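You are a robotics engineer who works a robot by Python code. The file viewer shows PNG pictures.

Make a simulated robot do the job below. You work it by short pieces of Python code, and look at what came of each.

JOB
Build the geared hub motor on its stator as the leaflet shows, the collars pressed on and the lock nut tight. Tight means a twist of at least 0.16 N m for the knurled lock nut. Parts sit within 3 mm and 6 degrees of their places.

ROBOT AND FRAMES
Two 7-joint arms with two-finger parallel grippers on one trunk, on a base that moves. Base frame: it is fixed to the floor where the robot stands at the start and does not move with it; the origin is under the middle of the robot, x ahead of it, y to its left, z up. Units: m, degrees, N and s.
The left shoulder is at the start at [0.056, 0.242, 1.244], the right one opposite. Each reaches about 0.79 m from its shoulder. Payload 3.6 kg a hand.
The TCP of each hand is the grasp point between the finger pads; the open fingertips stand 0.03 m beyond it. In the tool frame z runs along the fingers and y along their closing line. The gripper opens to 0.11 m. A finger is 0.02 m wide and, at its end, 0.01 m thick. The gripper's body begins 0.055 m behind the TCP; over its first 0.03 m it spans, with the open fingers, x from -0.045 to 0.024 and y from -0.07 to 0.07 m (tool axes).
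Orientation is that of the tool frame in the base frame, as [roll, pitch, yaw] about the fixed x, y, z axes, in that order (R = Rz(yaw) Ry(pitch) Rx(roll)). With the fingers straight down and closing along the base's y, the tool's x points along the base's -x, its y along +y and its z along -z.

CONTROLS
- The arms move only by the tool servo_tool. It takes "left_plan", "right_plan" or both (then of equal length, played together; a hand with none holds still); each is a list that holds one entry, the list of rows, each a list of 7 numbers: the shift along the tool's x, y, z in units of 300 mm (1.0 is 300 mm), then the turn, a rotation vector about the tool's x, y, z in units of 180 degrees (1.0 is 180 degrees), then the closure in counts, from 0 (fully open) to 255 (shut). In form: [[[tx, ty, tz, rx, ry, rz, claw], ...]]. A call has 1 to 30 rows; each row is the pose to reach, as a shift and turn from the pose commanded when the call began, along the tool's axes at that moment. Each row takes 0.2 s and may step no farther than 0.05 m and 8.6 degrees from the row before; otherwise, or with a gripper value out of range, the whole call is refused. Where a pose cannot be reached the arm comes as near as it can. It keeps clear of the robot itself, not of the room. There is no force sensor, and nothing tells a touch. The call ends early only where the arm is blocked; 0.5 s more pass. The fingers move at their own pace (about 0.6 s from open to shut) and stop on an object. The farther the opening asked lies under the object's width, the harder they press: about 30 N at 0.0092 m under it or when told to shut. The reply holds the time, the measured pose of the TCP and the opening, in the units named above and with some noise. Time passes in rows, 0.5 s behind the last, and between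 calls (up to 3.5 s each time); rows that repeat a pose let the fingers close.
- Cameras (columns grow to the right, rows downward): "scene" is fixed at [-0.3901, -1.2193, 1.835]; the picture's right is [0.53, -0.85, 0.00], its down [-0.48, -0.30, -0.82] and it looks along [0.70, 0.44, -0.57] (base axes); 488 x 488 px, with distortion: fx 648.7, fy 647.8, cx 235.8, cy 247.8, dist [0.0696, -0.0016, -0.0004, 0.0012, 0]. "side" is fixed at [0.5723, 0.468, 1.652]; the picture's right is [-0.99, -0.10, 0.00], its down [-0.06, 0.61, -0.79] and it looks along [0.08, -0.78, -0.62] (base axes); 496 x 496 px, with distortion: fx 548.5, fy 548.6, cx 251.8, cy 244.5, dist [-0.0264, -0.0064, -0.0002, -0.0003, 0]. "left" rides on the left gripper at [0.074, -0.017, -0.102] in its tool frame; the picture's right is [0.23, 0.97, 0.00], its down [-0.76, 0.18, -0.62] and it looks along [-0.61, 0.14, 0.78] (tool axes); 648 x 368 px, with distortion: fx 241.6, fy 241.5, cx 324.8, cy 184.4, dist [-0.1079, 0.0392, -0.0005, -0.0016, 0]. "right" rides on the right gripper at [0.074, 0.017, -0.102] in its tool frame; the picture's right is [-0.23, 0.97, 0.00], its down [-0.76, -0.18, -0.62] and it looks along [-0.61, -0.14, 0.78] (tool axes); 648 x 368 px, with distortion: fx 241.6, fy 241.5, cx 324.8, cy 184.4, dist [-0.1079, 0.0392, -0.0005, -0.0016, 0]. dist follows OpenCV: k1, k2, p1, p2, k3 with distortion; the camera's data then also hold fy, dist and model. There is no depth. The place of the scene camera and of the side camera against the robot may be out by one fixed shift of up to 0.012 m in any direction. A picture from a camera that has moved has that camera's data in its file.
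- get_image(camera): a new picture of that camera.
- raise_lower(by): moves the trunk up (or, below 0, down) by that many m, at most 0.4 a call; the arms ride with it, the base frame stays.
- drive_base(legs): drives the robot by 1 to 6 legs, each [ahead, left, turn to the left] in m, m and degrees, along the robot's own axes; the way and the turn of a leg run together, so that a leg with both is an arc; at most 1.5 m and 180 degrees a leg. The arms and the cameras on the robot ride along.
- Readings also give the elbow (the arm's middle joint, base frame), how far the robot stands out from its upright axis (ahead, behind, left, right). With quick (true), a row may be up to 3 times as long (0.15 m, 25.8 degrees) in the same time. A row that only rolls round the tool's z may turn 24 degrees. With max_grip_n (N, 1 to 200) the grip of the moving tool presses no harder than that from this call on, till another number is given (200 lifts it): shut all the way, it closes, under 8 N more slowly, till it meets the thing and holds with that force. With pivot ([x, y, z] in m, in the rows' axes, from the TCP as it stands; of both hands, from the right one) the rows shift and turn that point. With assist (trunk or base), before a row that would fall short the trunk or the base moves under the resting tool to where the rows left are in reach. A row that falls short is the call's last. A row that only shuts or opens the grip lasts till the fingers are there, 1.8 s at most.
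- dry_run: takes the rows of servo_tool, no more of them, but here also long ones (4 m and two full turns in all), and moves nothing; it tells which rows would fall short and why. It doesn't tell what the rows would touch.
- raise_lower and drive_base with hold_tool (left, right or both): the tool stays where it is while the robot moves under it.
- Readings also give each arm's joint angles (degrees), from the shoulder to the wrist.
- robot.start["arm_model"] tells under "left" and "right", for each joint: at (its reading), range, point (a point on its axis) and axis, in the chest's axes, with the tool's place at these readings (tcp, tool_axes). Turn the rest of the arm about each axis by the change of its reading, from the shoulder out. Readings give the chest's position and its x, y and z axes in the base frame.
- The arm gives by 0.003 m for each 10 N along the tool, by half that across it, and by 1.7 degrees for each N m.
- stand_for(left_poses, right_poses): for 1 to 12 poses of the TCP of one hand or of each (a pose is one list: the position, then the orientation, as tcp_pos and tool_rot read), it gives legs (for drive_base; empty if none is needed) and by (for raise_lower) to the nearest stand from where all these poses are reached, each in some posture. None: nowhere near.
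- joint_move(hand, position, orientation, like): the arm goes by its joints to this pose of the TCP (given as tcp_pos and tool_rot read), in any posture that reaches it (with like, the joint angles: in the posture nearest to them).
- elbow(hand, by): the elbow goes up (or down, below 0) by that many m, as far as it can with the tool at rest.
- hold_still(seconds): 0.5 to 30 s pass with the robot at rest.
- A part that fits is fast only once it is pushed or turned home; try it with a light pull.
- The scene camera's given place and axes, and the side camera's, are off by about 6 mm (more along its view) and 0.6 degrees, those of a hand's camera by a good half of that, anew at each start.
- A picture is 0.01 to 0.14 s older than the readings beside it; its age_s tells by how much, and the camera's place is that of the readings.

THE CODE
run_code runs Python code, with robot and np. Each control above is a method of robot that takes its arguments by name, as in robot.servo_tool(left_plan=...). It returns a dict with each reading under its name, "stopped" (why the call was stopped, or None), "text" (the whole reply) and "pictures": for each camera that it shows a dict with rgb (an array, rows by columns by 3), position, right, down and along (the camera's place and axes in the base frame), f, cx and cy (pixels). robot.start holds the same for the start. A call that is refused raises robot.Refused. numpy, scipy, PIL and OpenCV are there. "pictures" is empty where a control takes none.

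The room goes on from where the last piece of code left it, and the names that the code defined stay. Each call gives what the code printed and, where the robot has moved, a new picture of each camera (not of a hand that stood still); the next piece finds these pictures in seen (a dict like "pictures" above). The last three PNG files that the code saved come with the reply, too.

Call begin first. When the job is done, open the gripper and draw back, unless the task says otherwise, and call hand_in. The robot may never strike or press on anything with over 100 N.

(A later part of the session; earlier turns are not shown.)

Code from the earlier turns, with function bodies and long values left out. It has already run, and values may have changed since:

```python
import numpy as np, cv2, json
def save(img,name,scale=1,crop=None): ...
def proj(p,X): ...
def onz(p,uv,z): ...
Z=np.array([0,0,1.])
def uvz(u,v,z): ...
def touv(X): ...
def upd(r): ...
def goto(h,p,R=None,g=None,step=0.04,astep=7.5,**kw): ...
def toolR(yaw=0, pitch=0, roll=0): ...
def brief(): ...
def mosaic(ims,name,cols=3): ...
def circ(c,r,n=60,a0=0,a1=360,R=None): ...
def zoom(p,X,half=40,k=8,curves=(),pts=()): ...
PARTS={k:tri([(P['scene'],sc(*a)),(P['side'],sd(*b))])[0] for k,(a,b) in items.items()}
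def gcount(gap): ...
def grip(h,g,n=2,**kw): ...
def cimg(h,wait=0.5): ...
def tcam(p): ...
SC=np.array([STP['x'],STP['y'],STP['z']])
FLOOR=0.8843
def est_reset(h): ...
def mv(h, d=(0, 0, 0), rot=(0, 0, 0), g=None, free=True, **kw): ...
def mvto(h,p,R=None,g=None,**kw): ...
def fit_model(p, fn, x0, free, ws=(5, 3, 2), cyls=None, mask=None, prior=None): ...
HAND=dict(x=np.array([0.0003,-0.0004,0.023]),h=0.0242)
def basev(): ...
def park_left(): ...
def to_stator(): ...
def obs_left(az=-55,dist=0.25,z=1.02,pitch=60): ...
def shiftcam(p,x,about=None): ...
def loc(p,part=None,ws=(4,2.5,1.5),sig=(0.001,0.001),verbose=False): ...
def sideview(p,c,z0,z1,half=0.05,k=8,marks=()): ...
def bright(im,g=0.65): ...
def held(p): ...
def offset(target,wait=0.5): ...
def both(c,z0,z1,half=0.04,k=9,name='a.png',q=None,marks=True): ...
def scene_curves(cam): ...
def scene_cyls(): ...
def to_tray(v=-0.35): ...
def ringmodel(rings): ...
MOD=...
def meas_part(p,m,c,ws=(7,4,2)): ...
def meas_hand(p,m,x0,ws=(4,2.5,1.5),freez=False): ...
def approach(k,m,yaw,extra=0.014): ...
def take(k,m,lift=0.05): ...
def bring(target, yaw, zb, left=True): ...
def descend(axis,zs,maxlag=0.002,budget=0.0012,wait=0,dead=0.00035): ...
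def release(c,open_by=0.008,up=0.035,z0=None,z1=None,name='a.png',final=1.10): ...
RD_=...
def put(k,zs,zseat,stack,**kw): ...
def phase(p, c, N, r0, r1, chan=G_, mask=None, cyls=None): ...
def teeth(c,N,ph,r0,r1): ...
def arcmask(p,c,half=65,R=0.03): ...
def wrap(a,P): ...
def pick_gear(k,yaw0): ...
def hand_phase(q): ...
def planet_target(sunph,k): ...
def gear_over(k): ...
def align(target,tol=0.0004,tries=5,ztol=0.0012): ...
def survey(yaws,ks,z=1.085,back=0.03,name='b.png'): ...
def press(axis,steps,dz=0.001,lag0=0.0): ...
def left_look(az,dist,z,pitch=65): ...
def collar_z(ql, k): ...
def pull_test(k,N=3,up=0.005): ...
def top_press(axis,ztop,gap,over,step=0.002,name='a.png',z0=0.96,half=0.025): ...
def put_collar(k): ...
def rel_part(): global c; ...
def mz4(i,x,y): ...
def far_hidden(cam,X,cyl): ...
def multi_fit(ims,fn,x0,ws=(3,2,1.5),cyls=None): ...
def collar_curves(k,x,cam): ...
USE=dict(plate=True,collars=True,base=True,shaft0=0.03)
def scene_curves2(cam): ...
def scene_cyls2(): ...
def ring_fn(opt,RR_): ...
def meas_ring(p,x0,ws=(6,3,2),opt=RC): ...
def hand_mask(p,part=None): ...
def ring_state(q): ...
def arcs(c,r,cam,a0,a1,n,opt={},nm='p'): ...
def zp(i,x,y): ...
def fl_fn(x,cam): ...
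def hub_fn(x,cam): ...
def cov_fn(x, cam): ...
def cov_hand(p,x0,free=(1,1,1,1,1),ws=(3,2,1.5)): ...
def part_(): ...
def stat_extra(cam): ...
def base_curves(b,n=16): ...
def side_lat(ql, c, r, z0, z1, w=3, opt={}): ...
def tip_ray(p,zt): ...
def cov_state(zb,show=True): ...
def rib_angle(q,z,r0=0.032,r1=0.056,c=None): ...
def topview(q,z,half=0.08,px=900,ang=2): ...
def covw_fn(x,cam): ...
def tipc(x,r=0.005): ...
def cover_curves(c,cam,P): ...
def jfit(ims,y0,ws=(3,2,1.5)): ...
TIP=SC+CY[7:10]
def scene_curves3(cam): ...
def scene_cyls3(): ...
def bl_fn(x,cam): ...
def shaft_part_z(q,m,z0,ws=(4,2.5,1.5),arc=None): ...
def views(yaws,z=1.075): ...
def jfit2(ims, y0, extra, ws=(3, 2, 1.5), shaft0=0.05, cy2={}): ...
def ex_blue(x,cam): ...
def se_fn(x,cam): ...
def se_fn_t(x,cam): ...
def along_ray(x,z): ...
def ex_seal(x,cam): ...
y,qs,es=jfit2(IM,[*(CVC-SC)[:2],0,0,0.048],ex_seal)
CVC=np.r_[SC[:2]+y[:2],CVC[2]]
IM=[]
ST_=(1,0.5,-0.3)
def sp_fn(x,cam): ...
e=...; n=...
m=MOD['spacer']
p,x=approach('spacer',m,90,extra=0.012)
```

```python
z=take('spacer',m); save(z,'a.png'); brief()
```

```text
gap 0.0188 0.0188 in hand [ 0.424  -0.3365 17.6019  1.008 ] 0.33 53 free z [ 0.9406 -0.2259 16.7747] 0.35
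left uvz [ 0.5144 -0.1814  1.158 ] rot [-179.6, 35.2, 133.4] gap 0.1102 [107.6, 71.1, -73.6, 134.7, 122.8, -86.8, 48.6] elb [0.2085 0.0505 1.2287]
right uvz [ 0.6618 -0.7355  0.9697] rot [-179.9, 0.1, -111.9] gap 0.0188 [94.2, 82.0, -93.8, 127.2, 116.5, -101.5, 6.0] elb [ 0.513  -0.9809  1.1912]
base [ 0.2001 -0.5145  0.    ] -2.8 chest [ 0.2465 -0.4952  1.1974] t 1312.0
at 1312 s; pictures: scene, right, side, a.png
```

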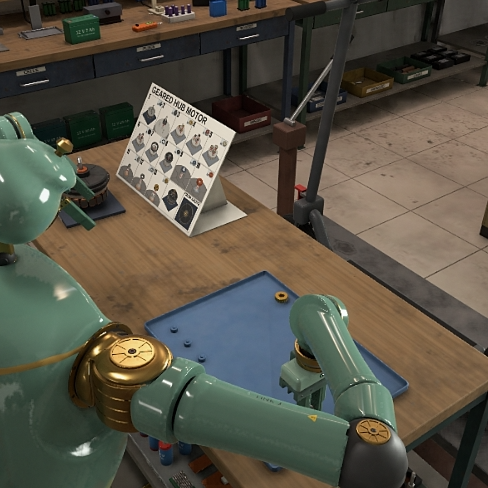

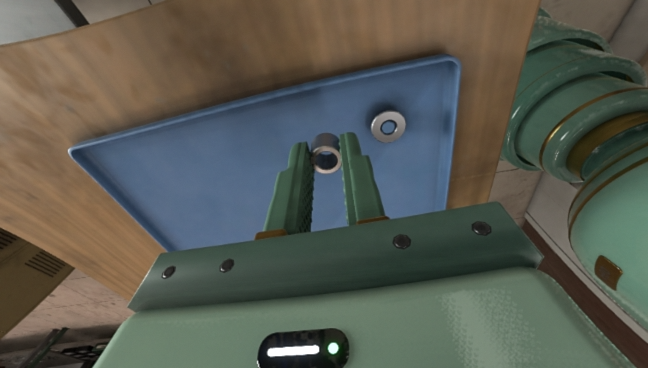

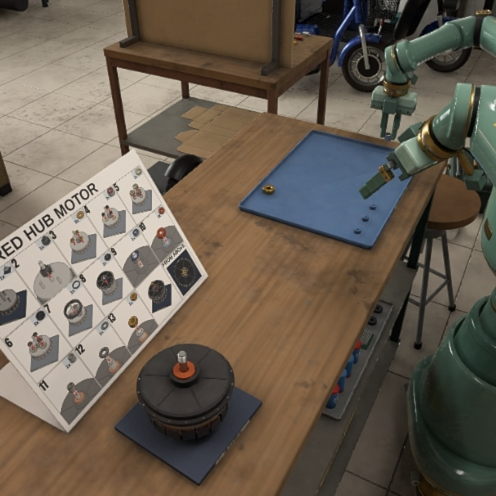

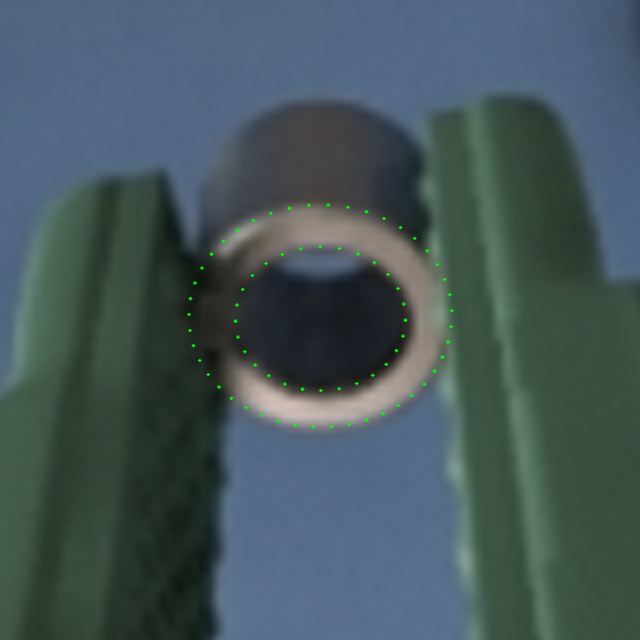

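```python
x=bring(SC,0,0.102)
p=cimg('right'); q=tcam(p)
def fingermask(q,g,ztop):
    mk=np.full((368,648),255,np.uint8)
    for sg in(-1,1): cv2.fillConvexPoly(mk,cv2.convexHull(proj(q,[[xx,sg*yy,z] for xx in(-0.011,0.012) for yy in(g-0.0005,g+0.012) for z in(ztop+0.001,-0.02)]).round().astype(np.int32)),0)
    return mk
x2,e,n=fit_model(q,sp_fn,np.r_[HAND['x'],0.0066,0.0098],[1,1,0,1,1],ws=(2,1.5),mask=fingermask(q,0.0094,0.018)); print(x2*1e3,e,n)
save(bright(zoom(q,HAND['x'],30,14,[a[1] for a in sp_fn(x2,q['position'])]+[circ(x2[:3]+[0,0,0.018],0.01,30)])),'b.png')
d,q=align(TIP+0.006*Z,tries=3)
ql,q=both(SC,1.02,1.07,half=0.03,k=10,q=q)
```

```text
base uv [0.1845 0.3514 0.    ] -2.9
  in hand now [ 0.2048 -0.0996 17.6019  1.0213] 0.26 gap 0.0188
[ 0.092  -0.1339 17.6019  6.6836  9.9158] 0.2245446231159485 69
  off uvz mm [  1.66   0.08 -12.61] tilt [-0.16  0.09] (0.07, 206)
  off uvz mm [-0.19  0.68 -0.02] tilt [-0.21  0.11] (0.09, 201)
  off uvz mm [0.   0.06 0.58] tilt [-0.22  0.08] (0.08, 199)
at 1329 s; pictures: scene, right, left, side, b.png, a.png
```

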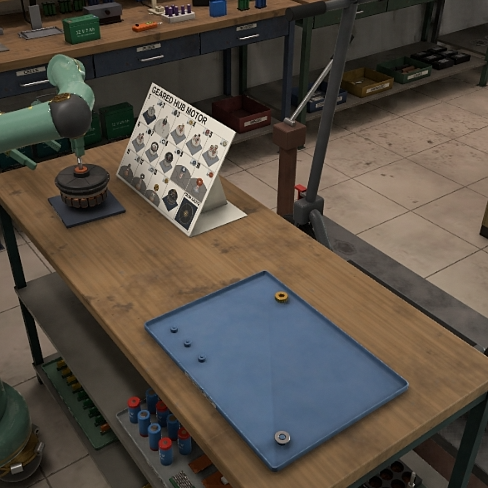

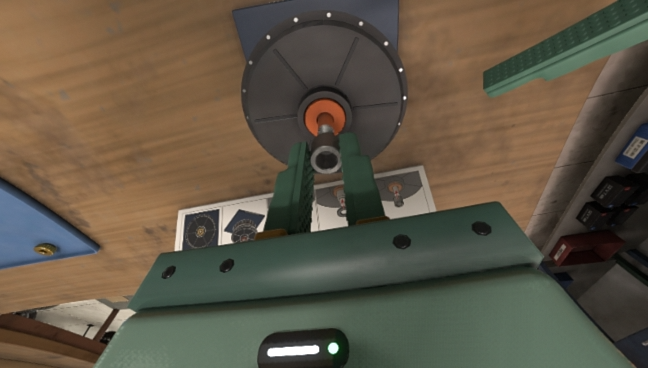

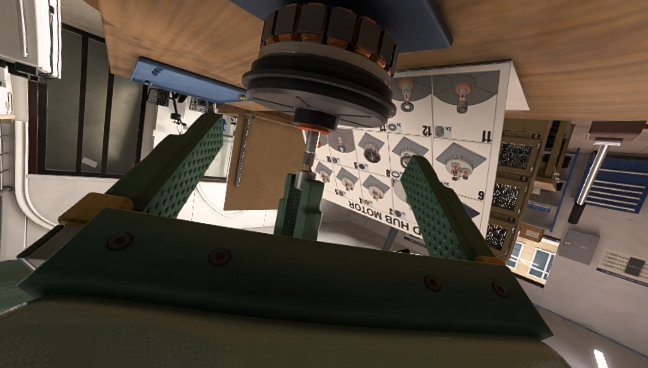

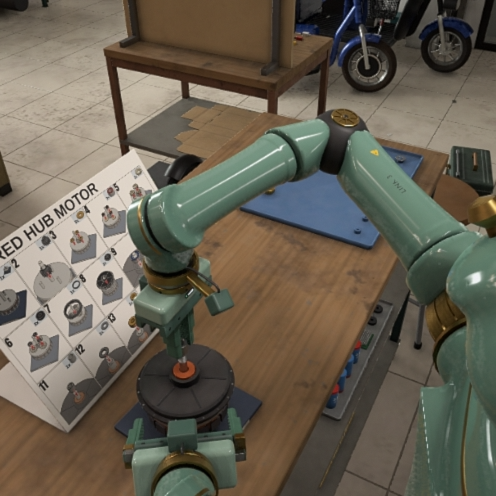

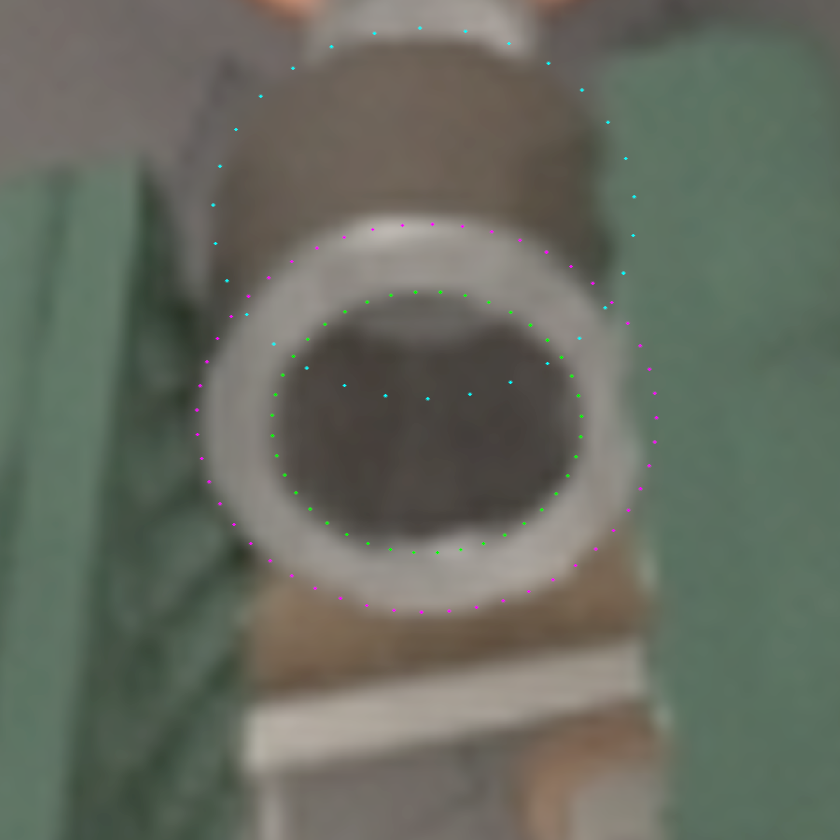

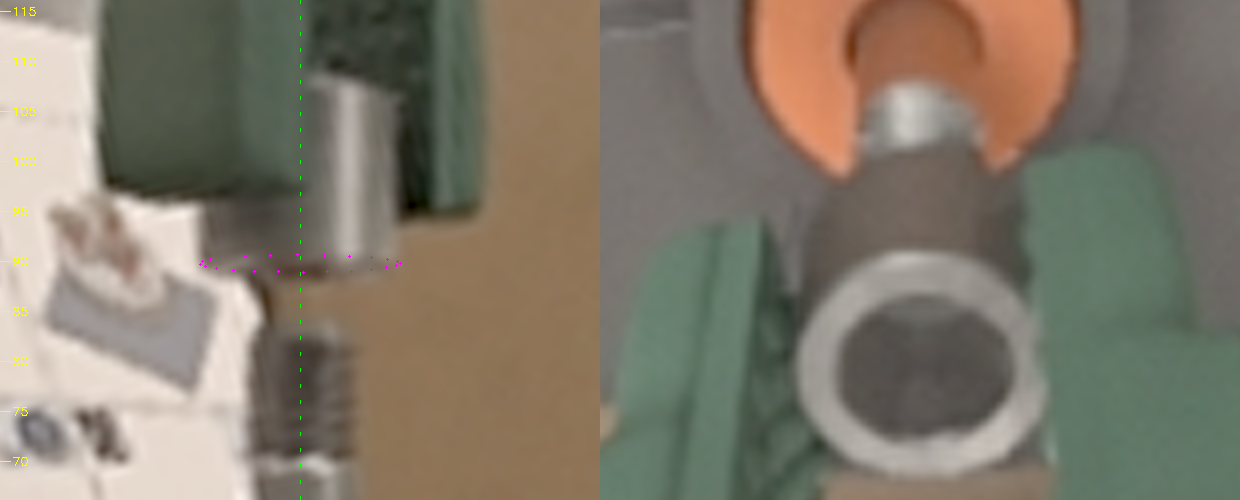

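```python
USE['tip']=False; HAND['x']=np.array([0.0002,-0.00022,0.0176])
lag,q=descend(TIP,[0.086,0.0835,0.081,0.078,0.074,0.070,0.066,0.060,0.054,0.050,0.048,0.0465,0.045],budget=0.001)
ql,q=both(SC,0.985,1.045,half=0.03,k=10,q=q)
```

```text
z 86.0 seen 85.7 lag -0.3 off [-0.11  0.4 ] gap 0.0188 (0.09, 195) in hand [0.1 0. ] 1.018 0.29
  z 83.5 seen 83.6 lag 0.1 off [-0.53  0.63] gap 0.0188 (0.08, 196) in hand [ 0. -0.] 1.020 0.25
  z 81.0 seen 80.3 lag -0.7 off [-0.22 -0.26] gap 0.0188 (0.08, 202) in hand [0. 0.] 1.022 0.25
  z 78.0 seen 78.1 lag 0.1 off [-0.14 -0.28] gap 0.0188 (0.08, 197) in hand [0.1 0. ] 1.020 0.29
  z 74.0 seen 73.3 lag -0.7 off [-0.14 -0.3 ] gap 0.0188 (0.08, 199) in hand [-0.1  0.3] 1.010 0.30
  z 70.0 seen 68.9 lag -1.1 off [-0.12 -0.24] gap 0.0188 (0.1, 191) in hand [-0.1  0.3] 1.015 0.31
  z 66.0 seen 66.1 lag 0.1 off [-0.09 -0.08] gap 0.0188 (0.09, 188) in hand [-0.   0.2] 1.018 0.41
  z 60.0 seen 60.4 lag 0.4 off [-0.11 -0.25] gap 0.0188 (0.1, 186) in hand [0.1 0.2] 1.015 0.28
  z 54.0 seen 53.3 lag -0.7 off [-0.01  0.16] gap 0.0188 (0.11, 181) in hand [ 0.  -0.1] 1.031 0.27
  z 50.0 seen 50.0 lag -0.0 off [-0.07 -0.27] gap 0.0188 (0.09, 178) in hand [ 0.1 -0.4] 1.031 0.15
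  z 48.0 seen 49.2 lag 1.2 off [0.   0.12] gap 0.0188 (0.1, 177) in hand [-0.5 -0.1] 1.093 0.18
  z 46.5 seen 49.1 lag 2.6 off [-0.02  0.11] gap 0.0188 (0.11, 176) in hand [ 0.1 -0.3] 1.028 0.18
  held up
at 1337 s; pictures: scene, right, side, a.png
```

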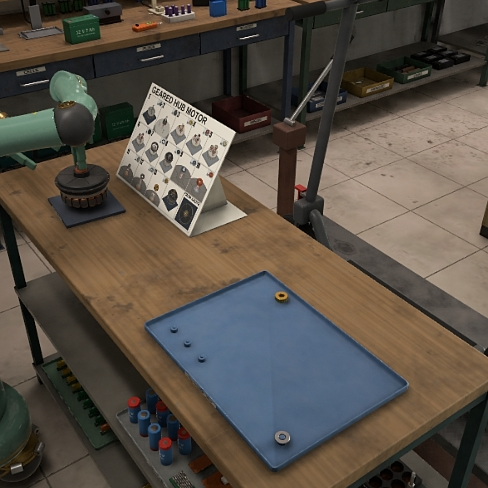

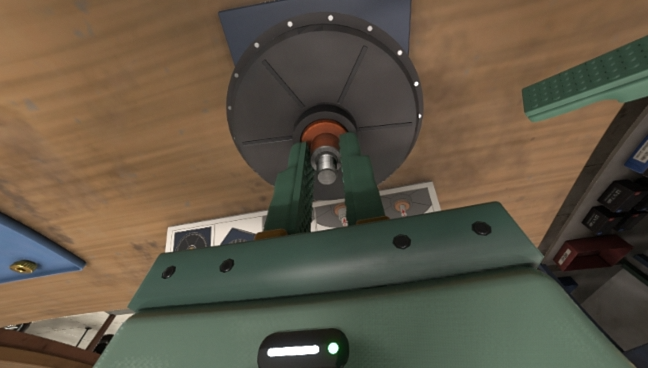

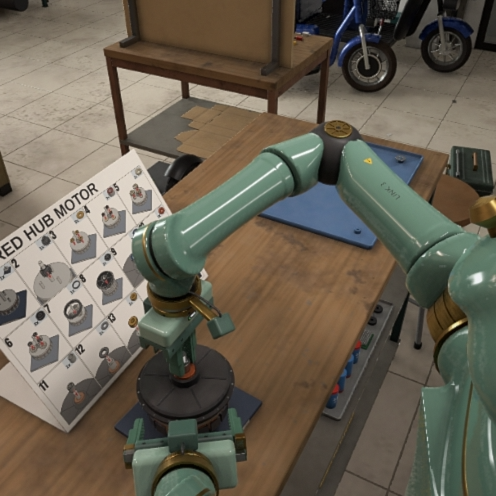

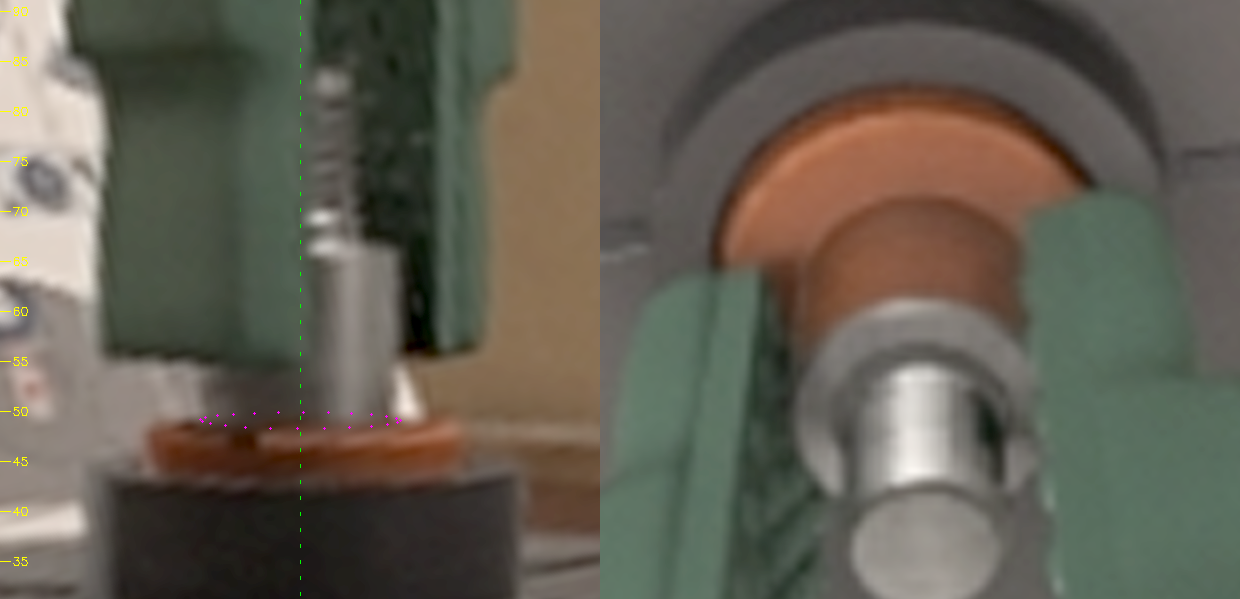

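```python
mv('right',(0,0,0.002),free=False,nmin=2); est_reset('right'); USE['tip']=True
q,ql=release(SC,open_by=0.010,up=0.04,z0=0.985,z1=1.05,name='b.png',final=1.125)
to_tray(-0.51)
IM=[]
for yaw in (90,0):
    goto('right',np.r_[PARTS['washer'][:2],0.99],toolR(yaw,0),g=gcount(0.06),astep=8); est_reset('right'); mv('right',(0,0,-0.04)); IM.append(cimg('right')); 
    if yaw!=0: mv('right',(0,0,0.04))
x,e,n=multi_fit(IM,sp_fn,np.r_[PARTS['washer'],0.0066,0.014],ws=(4,3,2,1.5)); print(touv(x[:3]),x[3:]*1e3,e,n); WX=x
for p in IM:
    x2,e,n=fit_model(p,sp_fn,np.r_[x[:2],0.896,x[3:]],[1,1,0,1,1],ws=(2,1.5)); print(touv(x2[:3]),x2[3:]*1e3,e,n)
brief(); mosaic([bright(zoom(p,x[:3],30,12,[circ(x[:3],x[3],20),circ(x[:3],x[4],30)]),0.6) for p in IM],'a.png',2)
```

```text
base uv [ 0.1821 -0.5161  0.    ] -4.0
[ 0.6136 -0.7209  0.8961] [ 6.527  13.8317] 0.33795795771780596 153
[ 0.6135 -0.7209  0.896 ] [ 6.6148 13.8026] 0.1681798241950367 90
[ 0.6146 -0.7201  0.896 ] [ 6.7192 13.6457] 0.15482699962369414 90
left uvz [ 0.5262 -0.1865  1.1602] rot [179.7, 35.0, 131.9] gap 0.1102 [104.2, 67.8, -73.7, 130.2, 119.4, -86.2, 46.4] elb [0.2199 0.0449 1.2313]
right uvz [ 0.614  -0.7217  0.9498] rot [179.9, 0.0, 158.0] gap 0.0598 [94.1, 78.6, -100.7, 131.5, 109.1, -95.8, 100.8] elb [ 0.4991 -0.9786  1.1964]
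base [ 0.182 -0.516  0.   ] -4.0 chest [ 0.2253 -0.4997  1.209 ] t 1360.4
at 1360 s; pictures: scene, right, left, side, b.png, a.png
```

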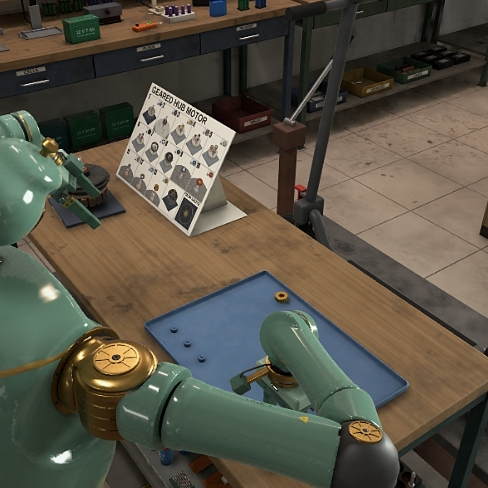

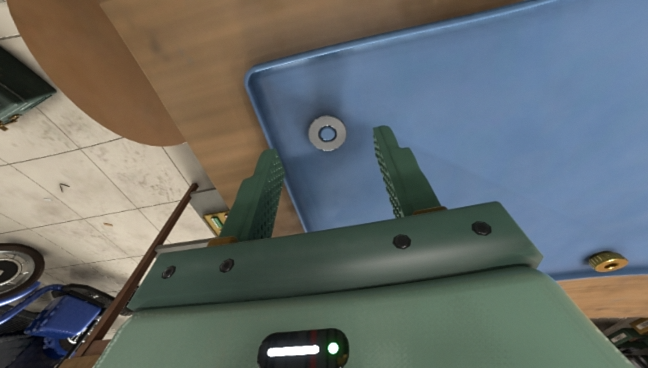

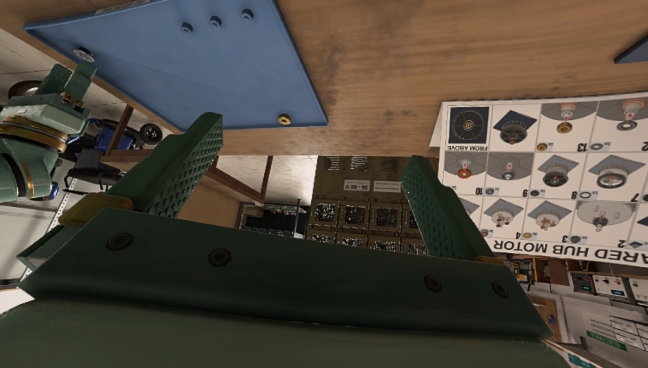

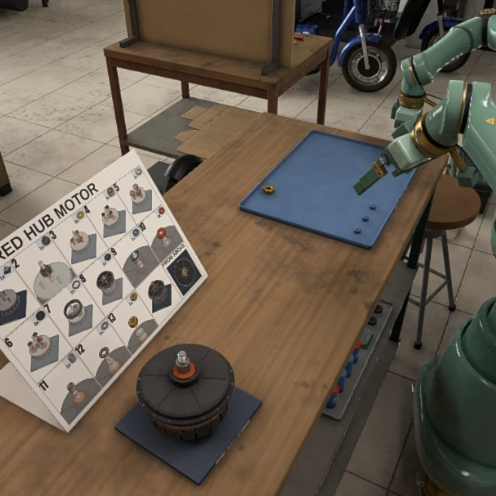

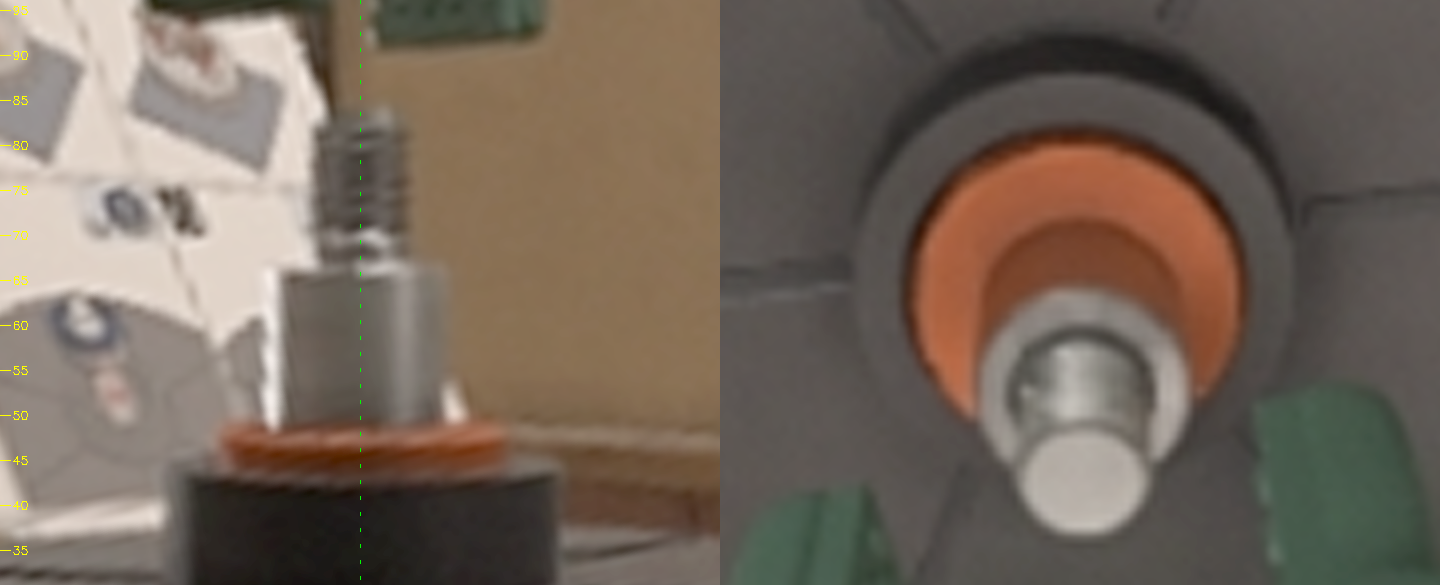

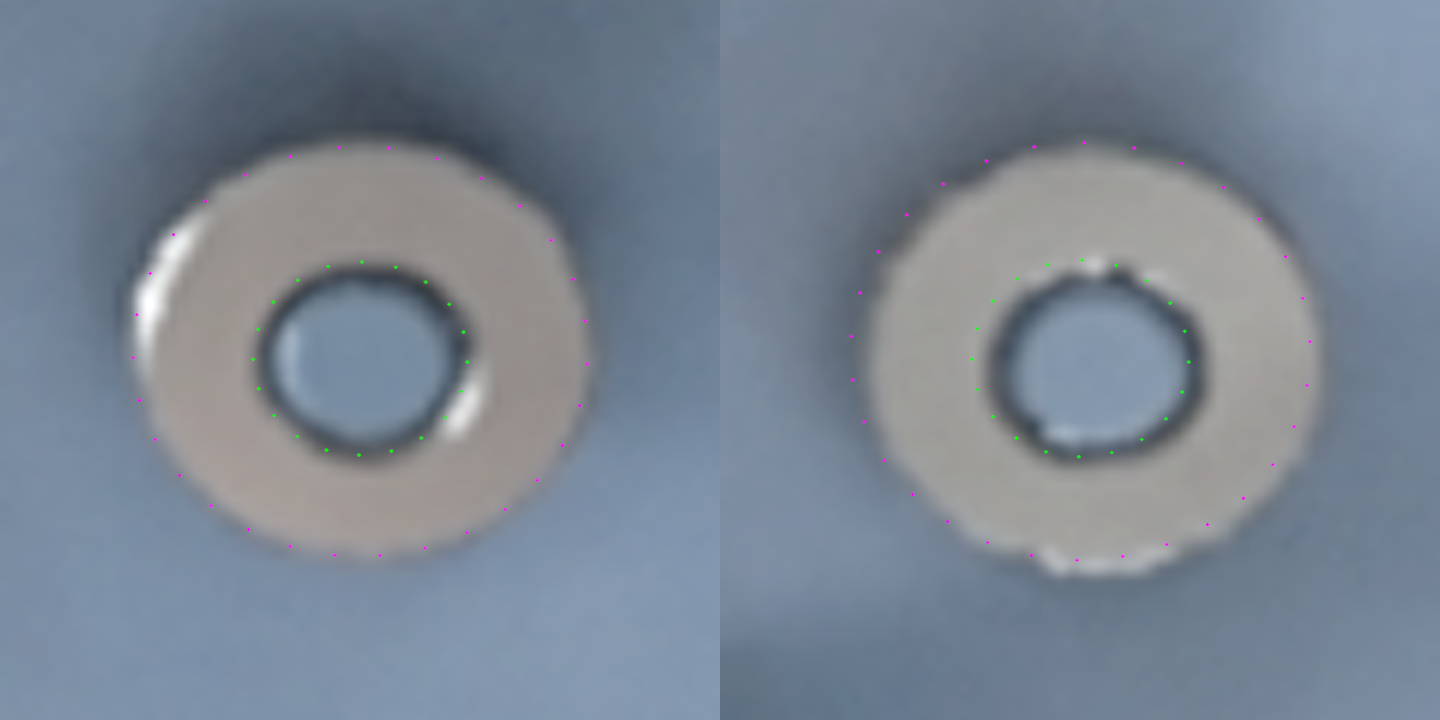

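```python
MOD['sw']=dict(fn=ringmodel([(0.00665,0,dict(chan=ST_,sign=1)),(0.01375,0,dict(chan=ST_,sign=-1))]),r=0.014,h=0.003,top=0.896,tz=0.024,N=15)
m=MOD['sw']; PARTS['washer'][:2]=x2[:2]
p,x=approach('washer',m,0,extra=0.012)
z=take('washer',m); save(z,'a.png'); brief()
```

```text
part [ 0.6137 -0.721   0.896 ] scale 0.999 fit 0.19 90 off [ -2.   -0.7 -28.5]
  part [ 0.614  -0.7214  0.896 ] scale 1.003 fit 0.22 90 off [  0.1  -0.4 -13.5]
  part [ 0.6146 -0.7207  0.896 ] scale 1.009 fit 0.21 90 off [ 0.3 -0.9 -1. ]
  part [ 0.614  -0.7198  0.896 ] scale 0.996 fit 0.24 90 off [-0.5  0.5  1.3]
  gap 0.0273 0.0273 in hand [-0.3707 -0.6266 23.366   1.016 ] 0.26 71 free z [ 0.9002 -0.3472 21.2703] 0.26
left uvz [ 0.5264 -0.1865  1.1601] rot [179.7, 35.0, 131.9] gap 0.1102 [105.5, 67.7, -73.2, 130.1, 120.9, -87.3, 47.0] elb [0.2205 0.0449 1.2282]
right uvz [ 0.6126 -0.7216  0.9685] rot [180.0, -0.2, 158.0] gap 0.0273 [104.5, 79.3, -106.2, 132.9, 114.7, -98.8, 102.2] elb [ 0.4963 -0.983   1.1985]
base [ 0.182 -0.516  0.   ] -4.0 chest [ 0.2272 -0.4993  1.2012] t 1370.5
at 1370 s; pictures: scene, right, side, a.png
```

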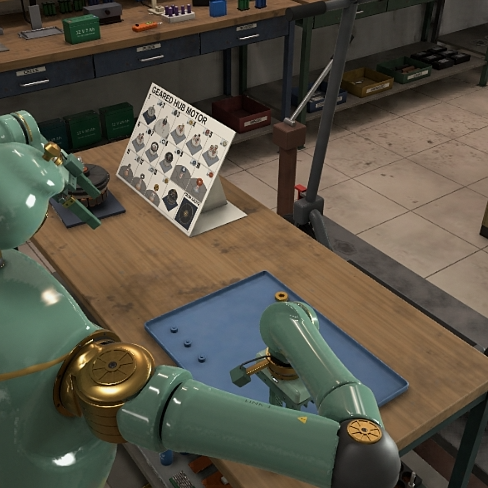

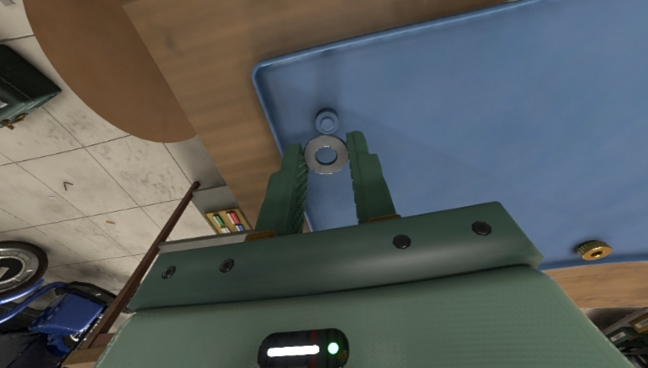

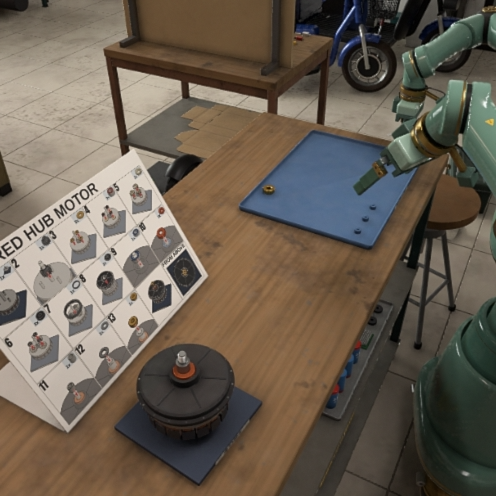

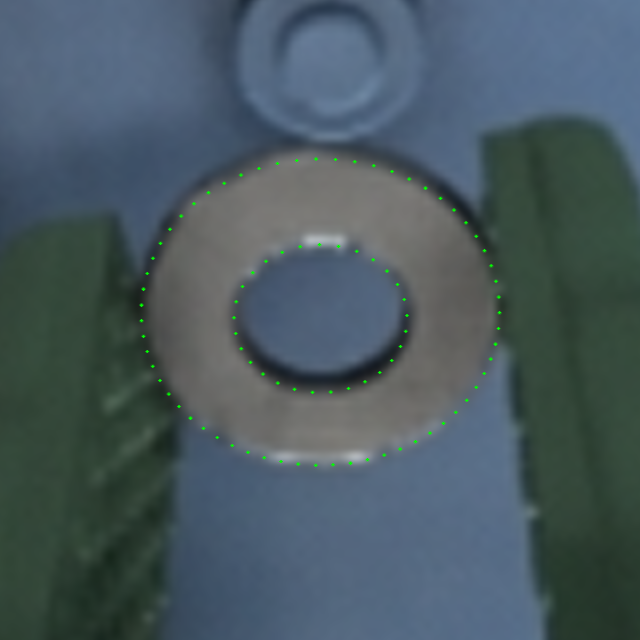

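```python
x=bring(SC,0,0.102)
p=cimg('right'); q=tcam(p)
x2,e,n=fit_model(q,sp_fn,np.r_[HAND['x'],0.0066,0.0138],[1,1,0,1,1],ws=(2,1.5),mask=fingermask(q,0.0136,0.023)); print(x2*1e3,e,n)
save(bright(zoom(q,HAND['x'],30,14,[a[1] for a in sp_fn(x2,q['position'])])),'b.png')
d,q=align(TIP+0.006*Z,tries=3)
ql,q=both(SC,1.02,1.07,half=0.03,k=10,q=q)
```

```text
base uv [0.1932 0.3249 0.    ] -1.5
  in hand now [-0.1957 -0.5178 23.366   1.0087] 0.32 gap 0.0273
[-0.2108 -0.4314 23.366   6.9639 13.7608] 0.12024540101493071 78
  off uvz mm [ -0.82   0.42 -12.31] tilt [ 0.02 -0.18] (0.07, 196)
  off uvz mm [ 0.56 -0.11  0.15] tilt [ 0.04 -0.15] (0.08, 200)
  off uvz mm [-0.1  -0.12 -0.33] tilt [ 0.02 -0.18] (0.09, 199)
at 1386 s; pictures: scene, right, left, side, b.png, a.png
```

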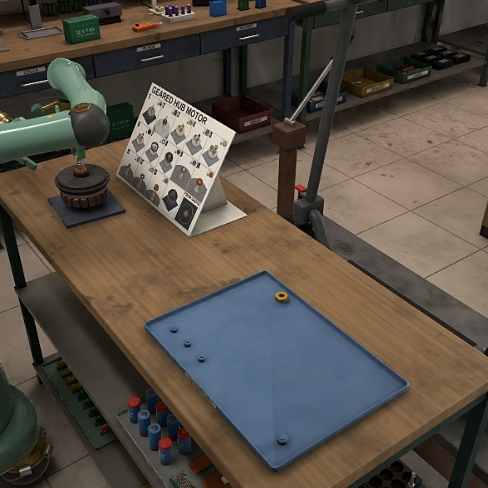

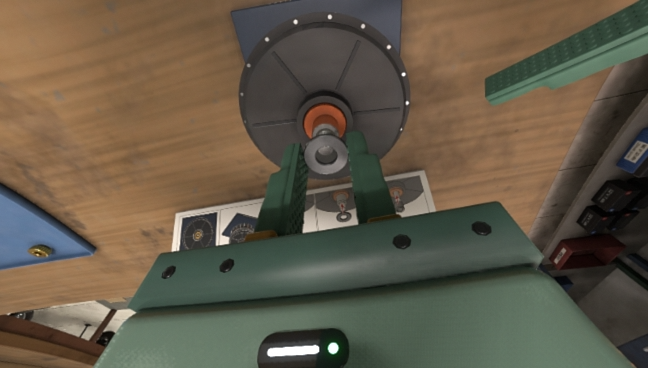

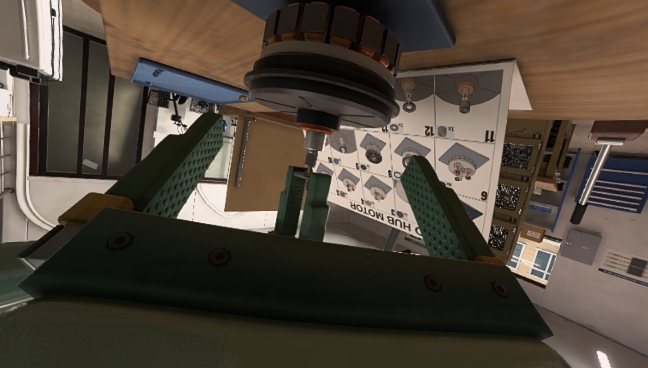

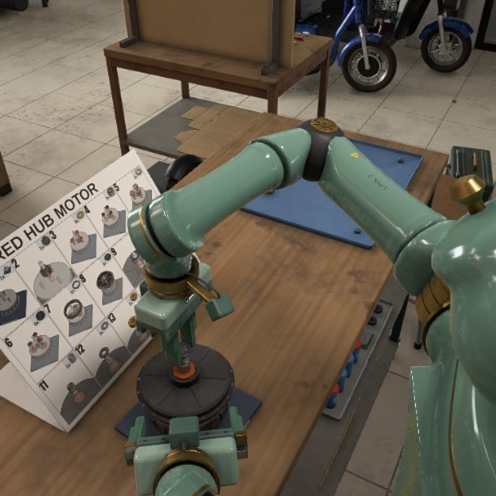

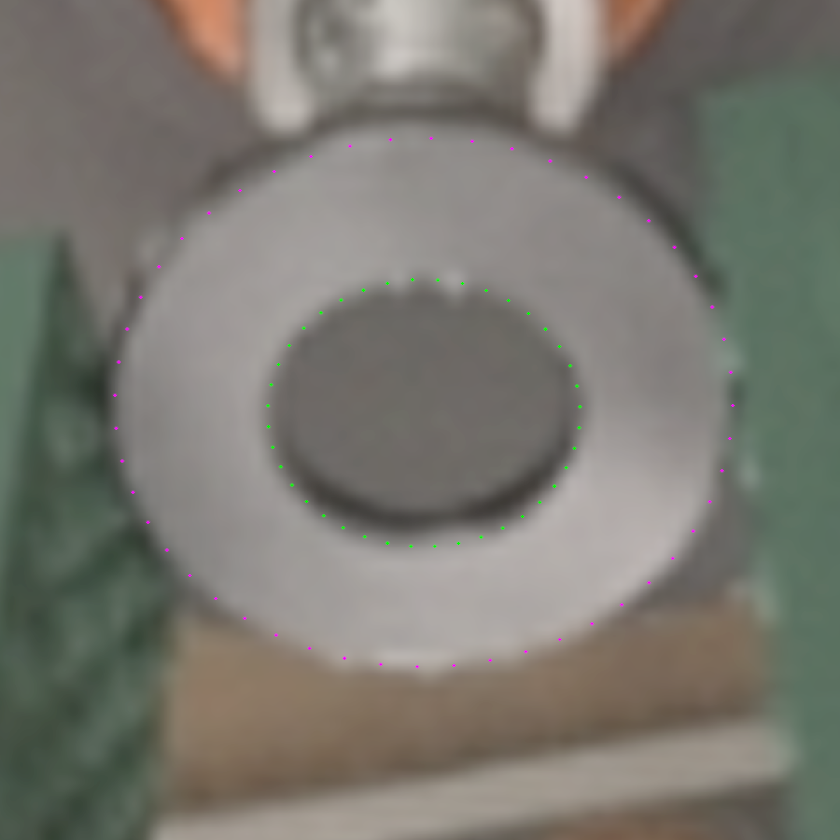

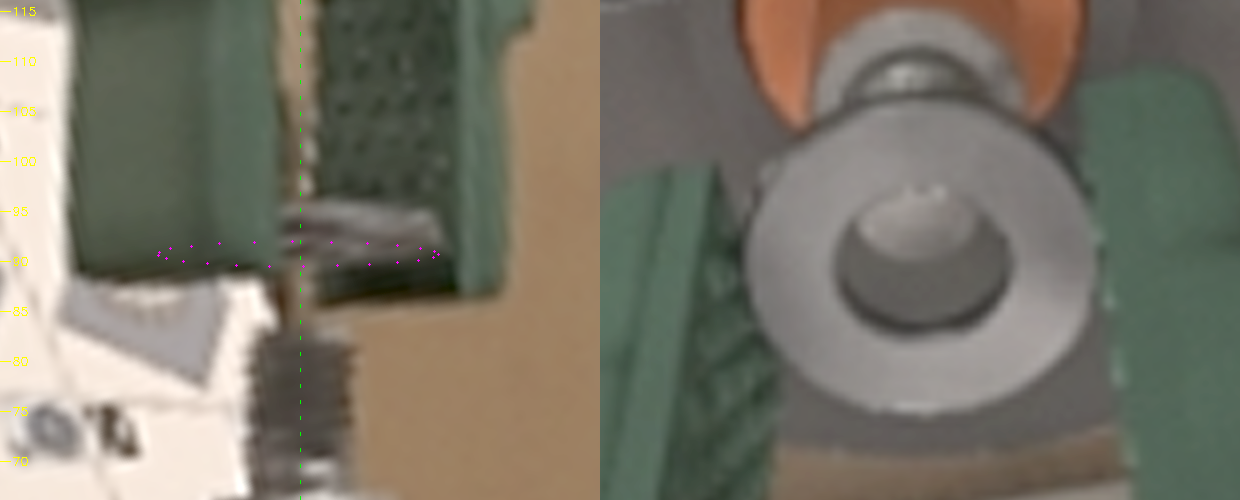

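```python
USE['tip']=False; HAND['x']=along_ray(x2,0.0227); print(HAND['x']*1e3)
d,q=align(TIP+0.003*Z,tries=2)
lag,q=descend(TIP,[0.085,0.083,0.081,0.078,0.075,0.072,0.070,0.068,0.0665,0.065],budget=0.001,maxlag=0.0014)
ql,q=both(SC,0.995,1.055,half=0.03,k=10,q=q)
```

```text
[ 0.1905 -0.3421 22.7   ]
  off uvz mm [ 0.46 -0.41 -4.  ] tilt [ 0.02 -0.18] (0.08, 201)
  off uvz mm [-0.01 -0.1   0.15] tilt [ 0.02 -0.18] (0.08, 194)
  z 85.0 seen 84.6 lag -0.4 off [-0.03  1.07] gap 0.0273 (0.09, 194) in hand [ 0.  -0.2] 1.006 0.18
  z 83.0 seen 82.7 lag -0.3 off [-0.53  0.76] gap 0.0273 (0.1, 189) in hand [ 0.  -0.2] 1.006 0.24
  z 81.0 seen 80.1 lag -0.9 off [0.39 0.32] gap 0.0273 (0.1, 193) in hand [-0.  -0.2] 1.005 0.25
  z 78.0 seen 78.5 lag 0.5 off [ 0.53 -0.29] gap 0.0273 (0.1, 193) in hand [ 0.  -0.2] 1.005 0.28
  z 75.0 seen 74.7 lag -0.3 off [-0.19 -0.51] gap 0.0273 (0.08, 190) in hand [-0.  -0.1] 1.001 0.30
  z 72.0 seen 71.6 lag -0.4 off [0.35 0.48] gap 0.0273 (0.08, 178) in hand [ 0.  -0.1] 1.005 0.27
  z 70.0 seen 68.8 lag -1.2 off [ 0.28 -0.09] gap 0.0273 (0.08, 181) in hand [ 0.  -0.2] 1.007 0.36
  z 68.0 seen 66.9 lag -1.1 off [-0.6  -0.13] gap 0.0273 (0.1, 176) in hand [ 0.1 -0.2] 1.011 0.40
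  z 66.5 seen 66.6 lag 0.1 off [ 0.22 -0.07] gap 0.0273 (0.1, 178) in hand [ 0.1 -0.1] 1.013 0.36
  z 65.0 seen 66.5 lag 1.5 off [ 0.28 -0.  ] gap 0.0273 (0.09, 180) in hand [ 0.1 -0.1] 1.010 0.36
  held up
at 1394 s; pictures: scene, right, side, a.png
```

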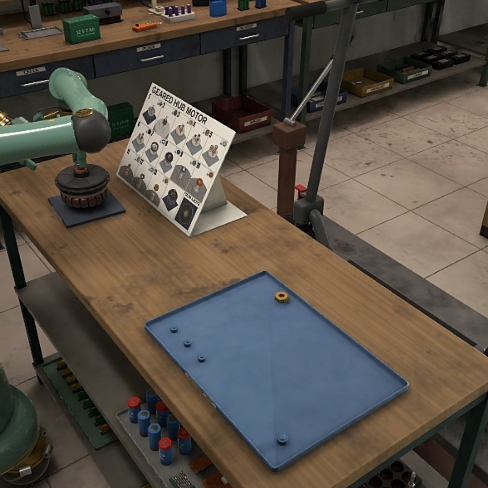

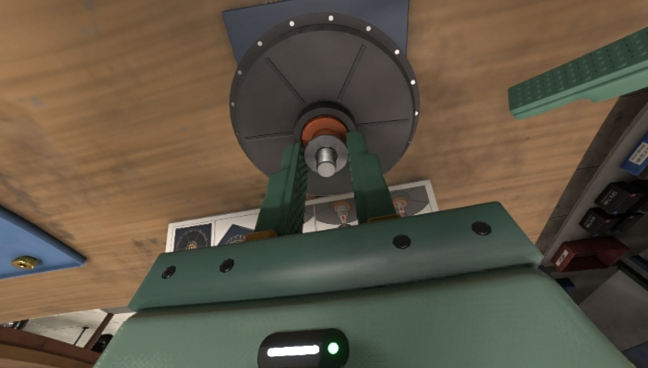

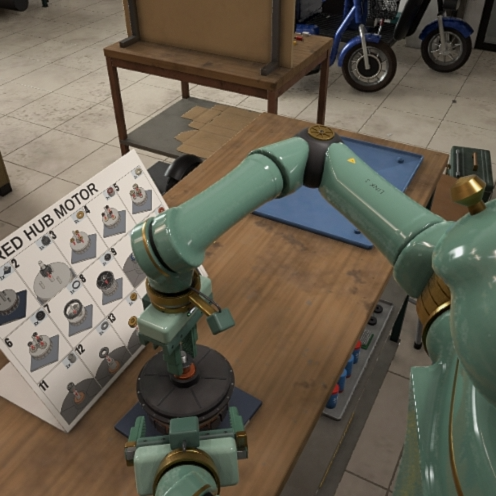

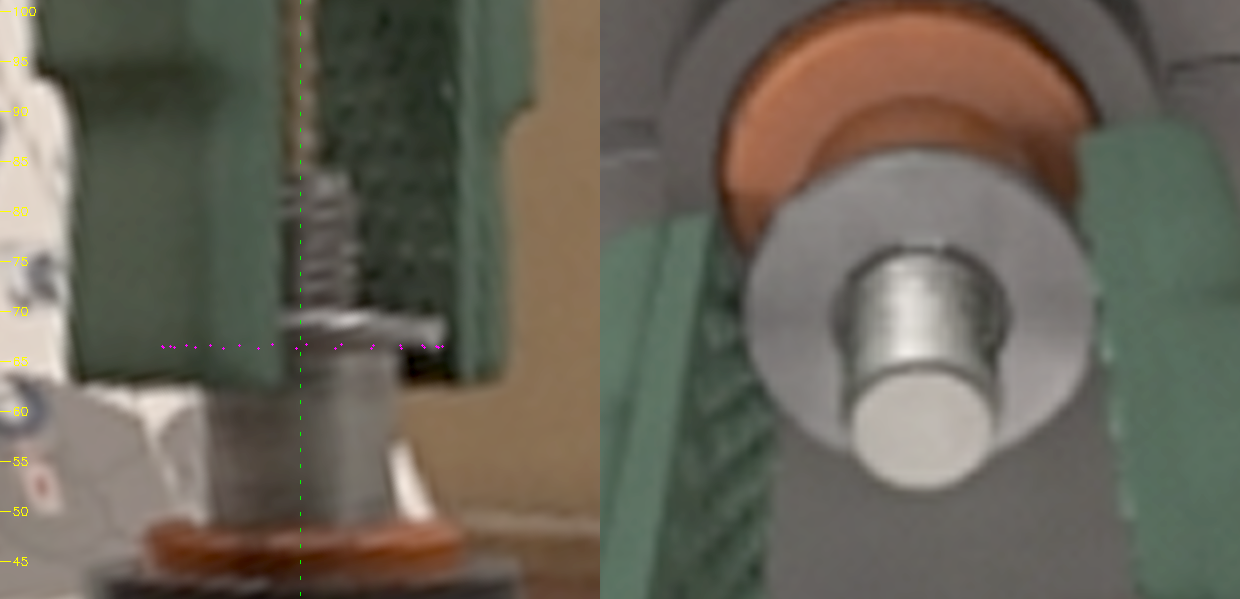

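```python
mv('right',(0,0,0.0012),free=False,nmin=2); est_reset('right'); USE['tip']=True
q,ql=release(SC,open_by=0.012,up=0.04,z0=0.985,z1=1.05,name='b.png',final=1.125)
mvto('right',uvz(0.70,basev()-0.20,1.14))
R=toolR(-55,70); cam=SC-0.165*uvz(np.cos(np.radians(-55)),np.sin(np.radians(-55)),0); cam[2]=1.03
t=cam-R@np.array([0.074,0,-0.102]); print('tcp',touv(t),'tips',touv(t+R@[0,0.06,0.03]),touv(t+R@[0,-0.06,0.03]), touv(SC))
```

```text
tcp [0.662  0.275  1.0647] tips [0.7273 0.2863 1.0544] [0.629  0.2175 1.0544] [0.6871 0.2391 0.9539]
at 1399 s; pictures: scene, right, side, b.png
```

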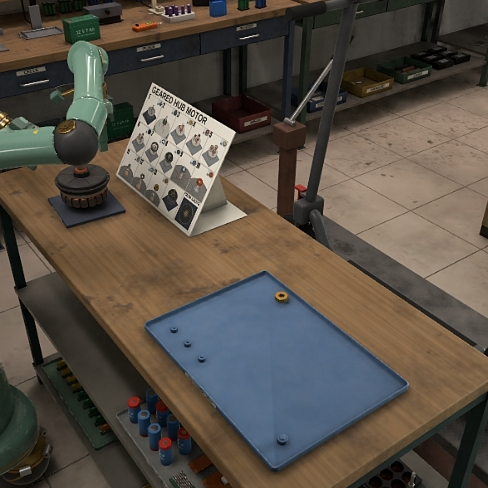

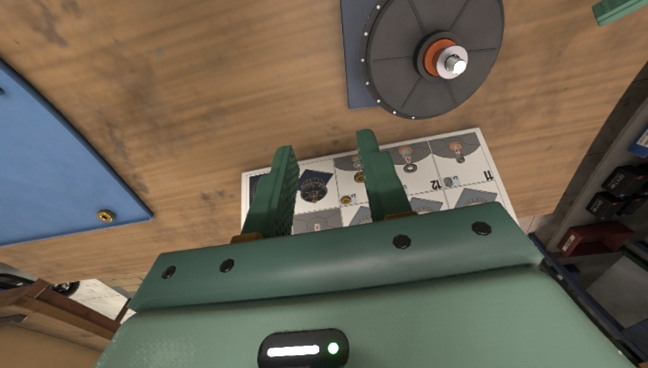

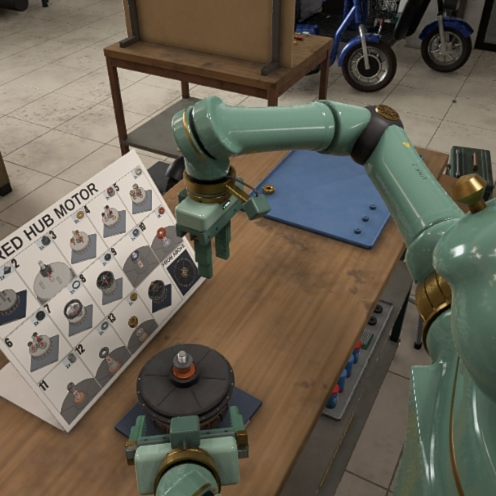

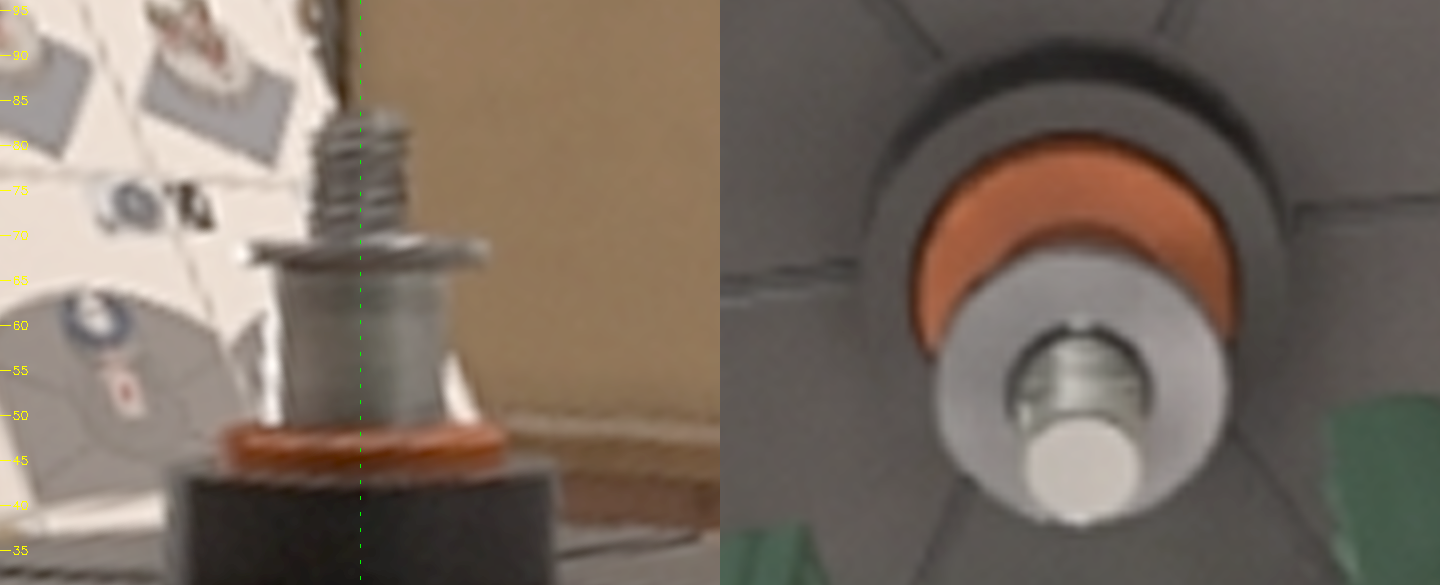

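```python
to_tray(-0.22)
IM=[]
for yaw in (80,0):
    goto('right',np.r_[PARTS['nut'][:2],0.99],toolR(yaw,0),g=gcount(0.06),astep=8); est_reset('right'); mv('right',(0,0,-0.04)); IM.append(cimg('right')); 
    if yaw!=0: mv('right',(0,0,0.04))
brief(); mosaic([bright(zoom(p,PARTS['nut'],30,12),0.8) for p in IM],'a.png',2)
```

```text
base uv [ 0.1894 -0.2206  0.    ] -1.6
left uvz [0.509  0.118  1.1599] rot [-179.8, 35.1, 133.3] gap 0.1102 [105.7, 68.2, -72.7, 132.1, 121.9, -87.0, 47.2] elb [0.2008 0.3461 1.2281]
right uvz [ 0.8655 -0.409   0.9524] rot [180.0, 0.0, 158.0] gap 0.0603 [88.1, 51.7, -84.5, 67.8, 117.6, -103.7, 69.1] elb [ 0.6181 -0.5572  1.1656]
base [ 0.1894 -0.2202  0.    ] -1.6 chest [ 0.2352 -0.1988  1.2008] t 1416.1
at 1416 s; pictures: scene, right, left, side, a.png
```

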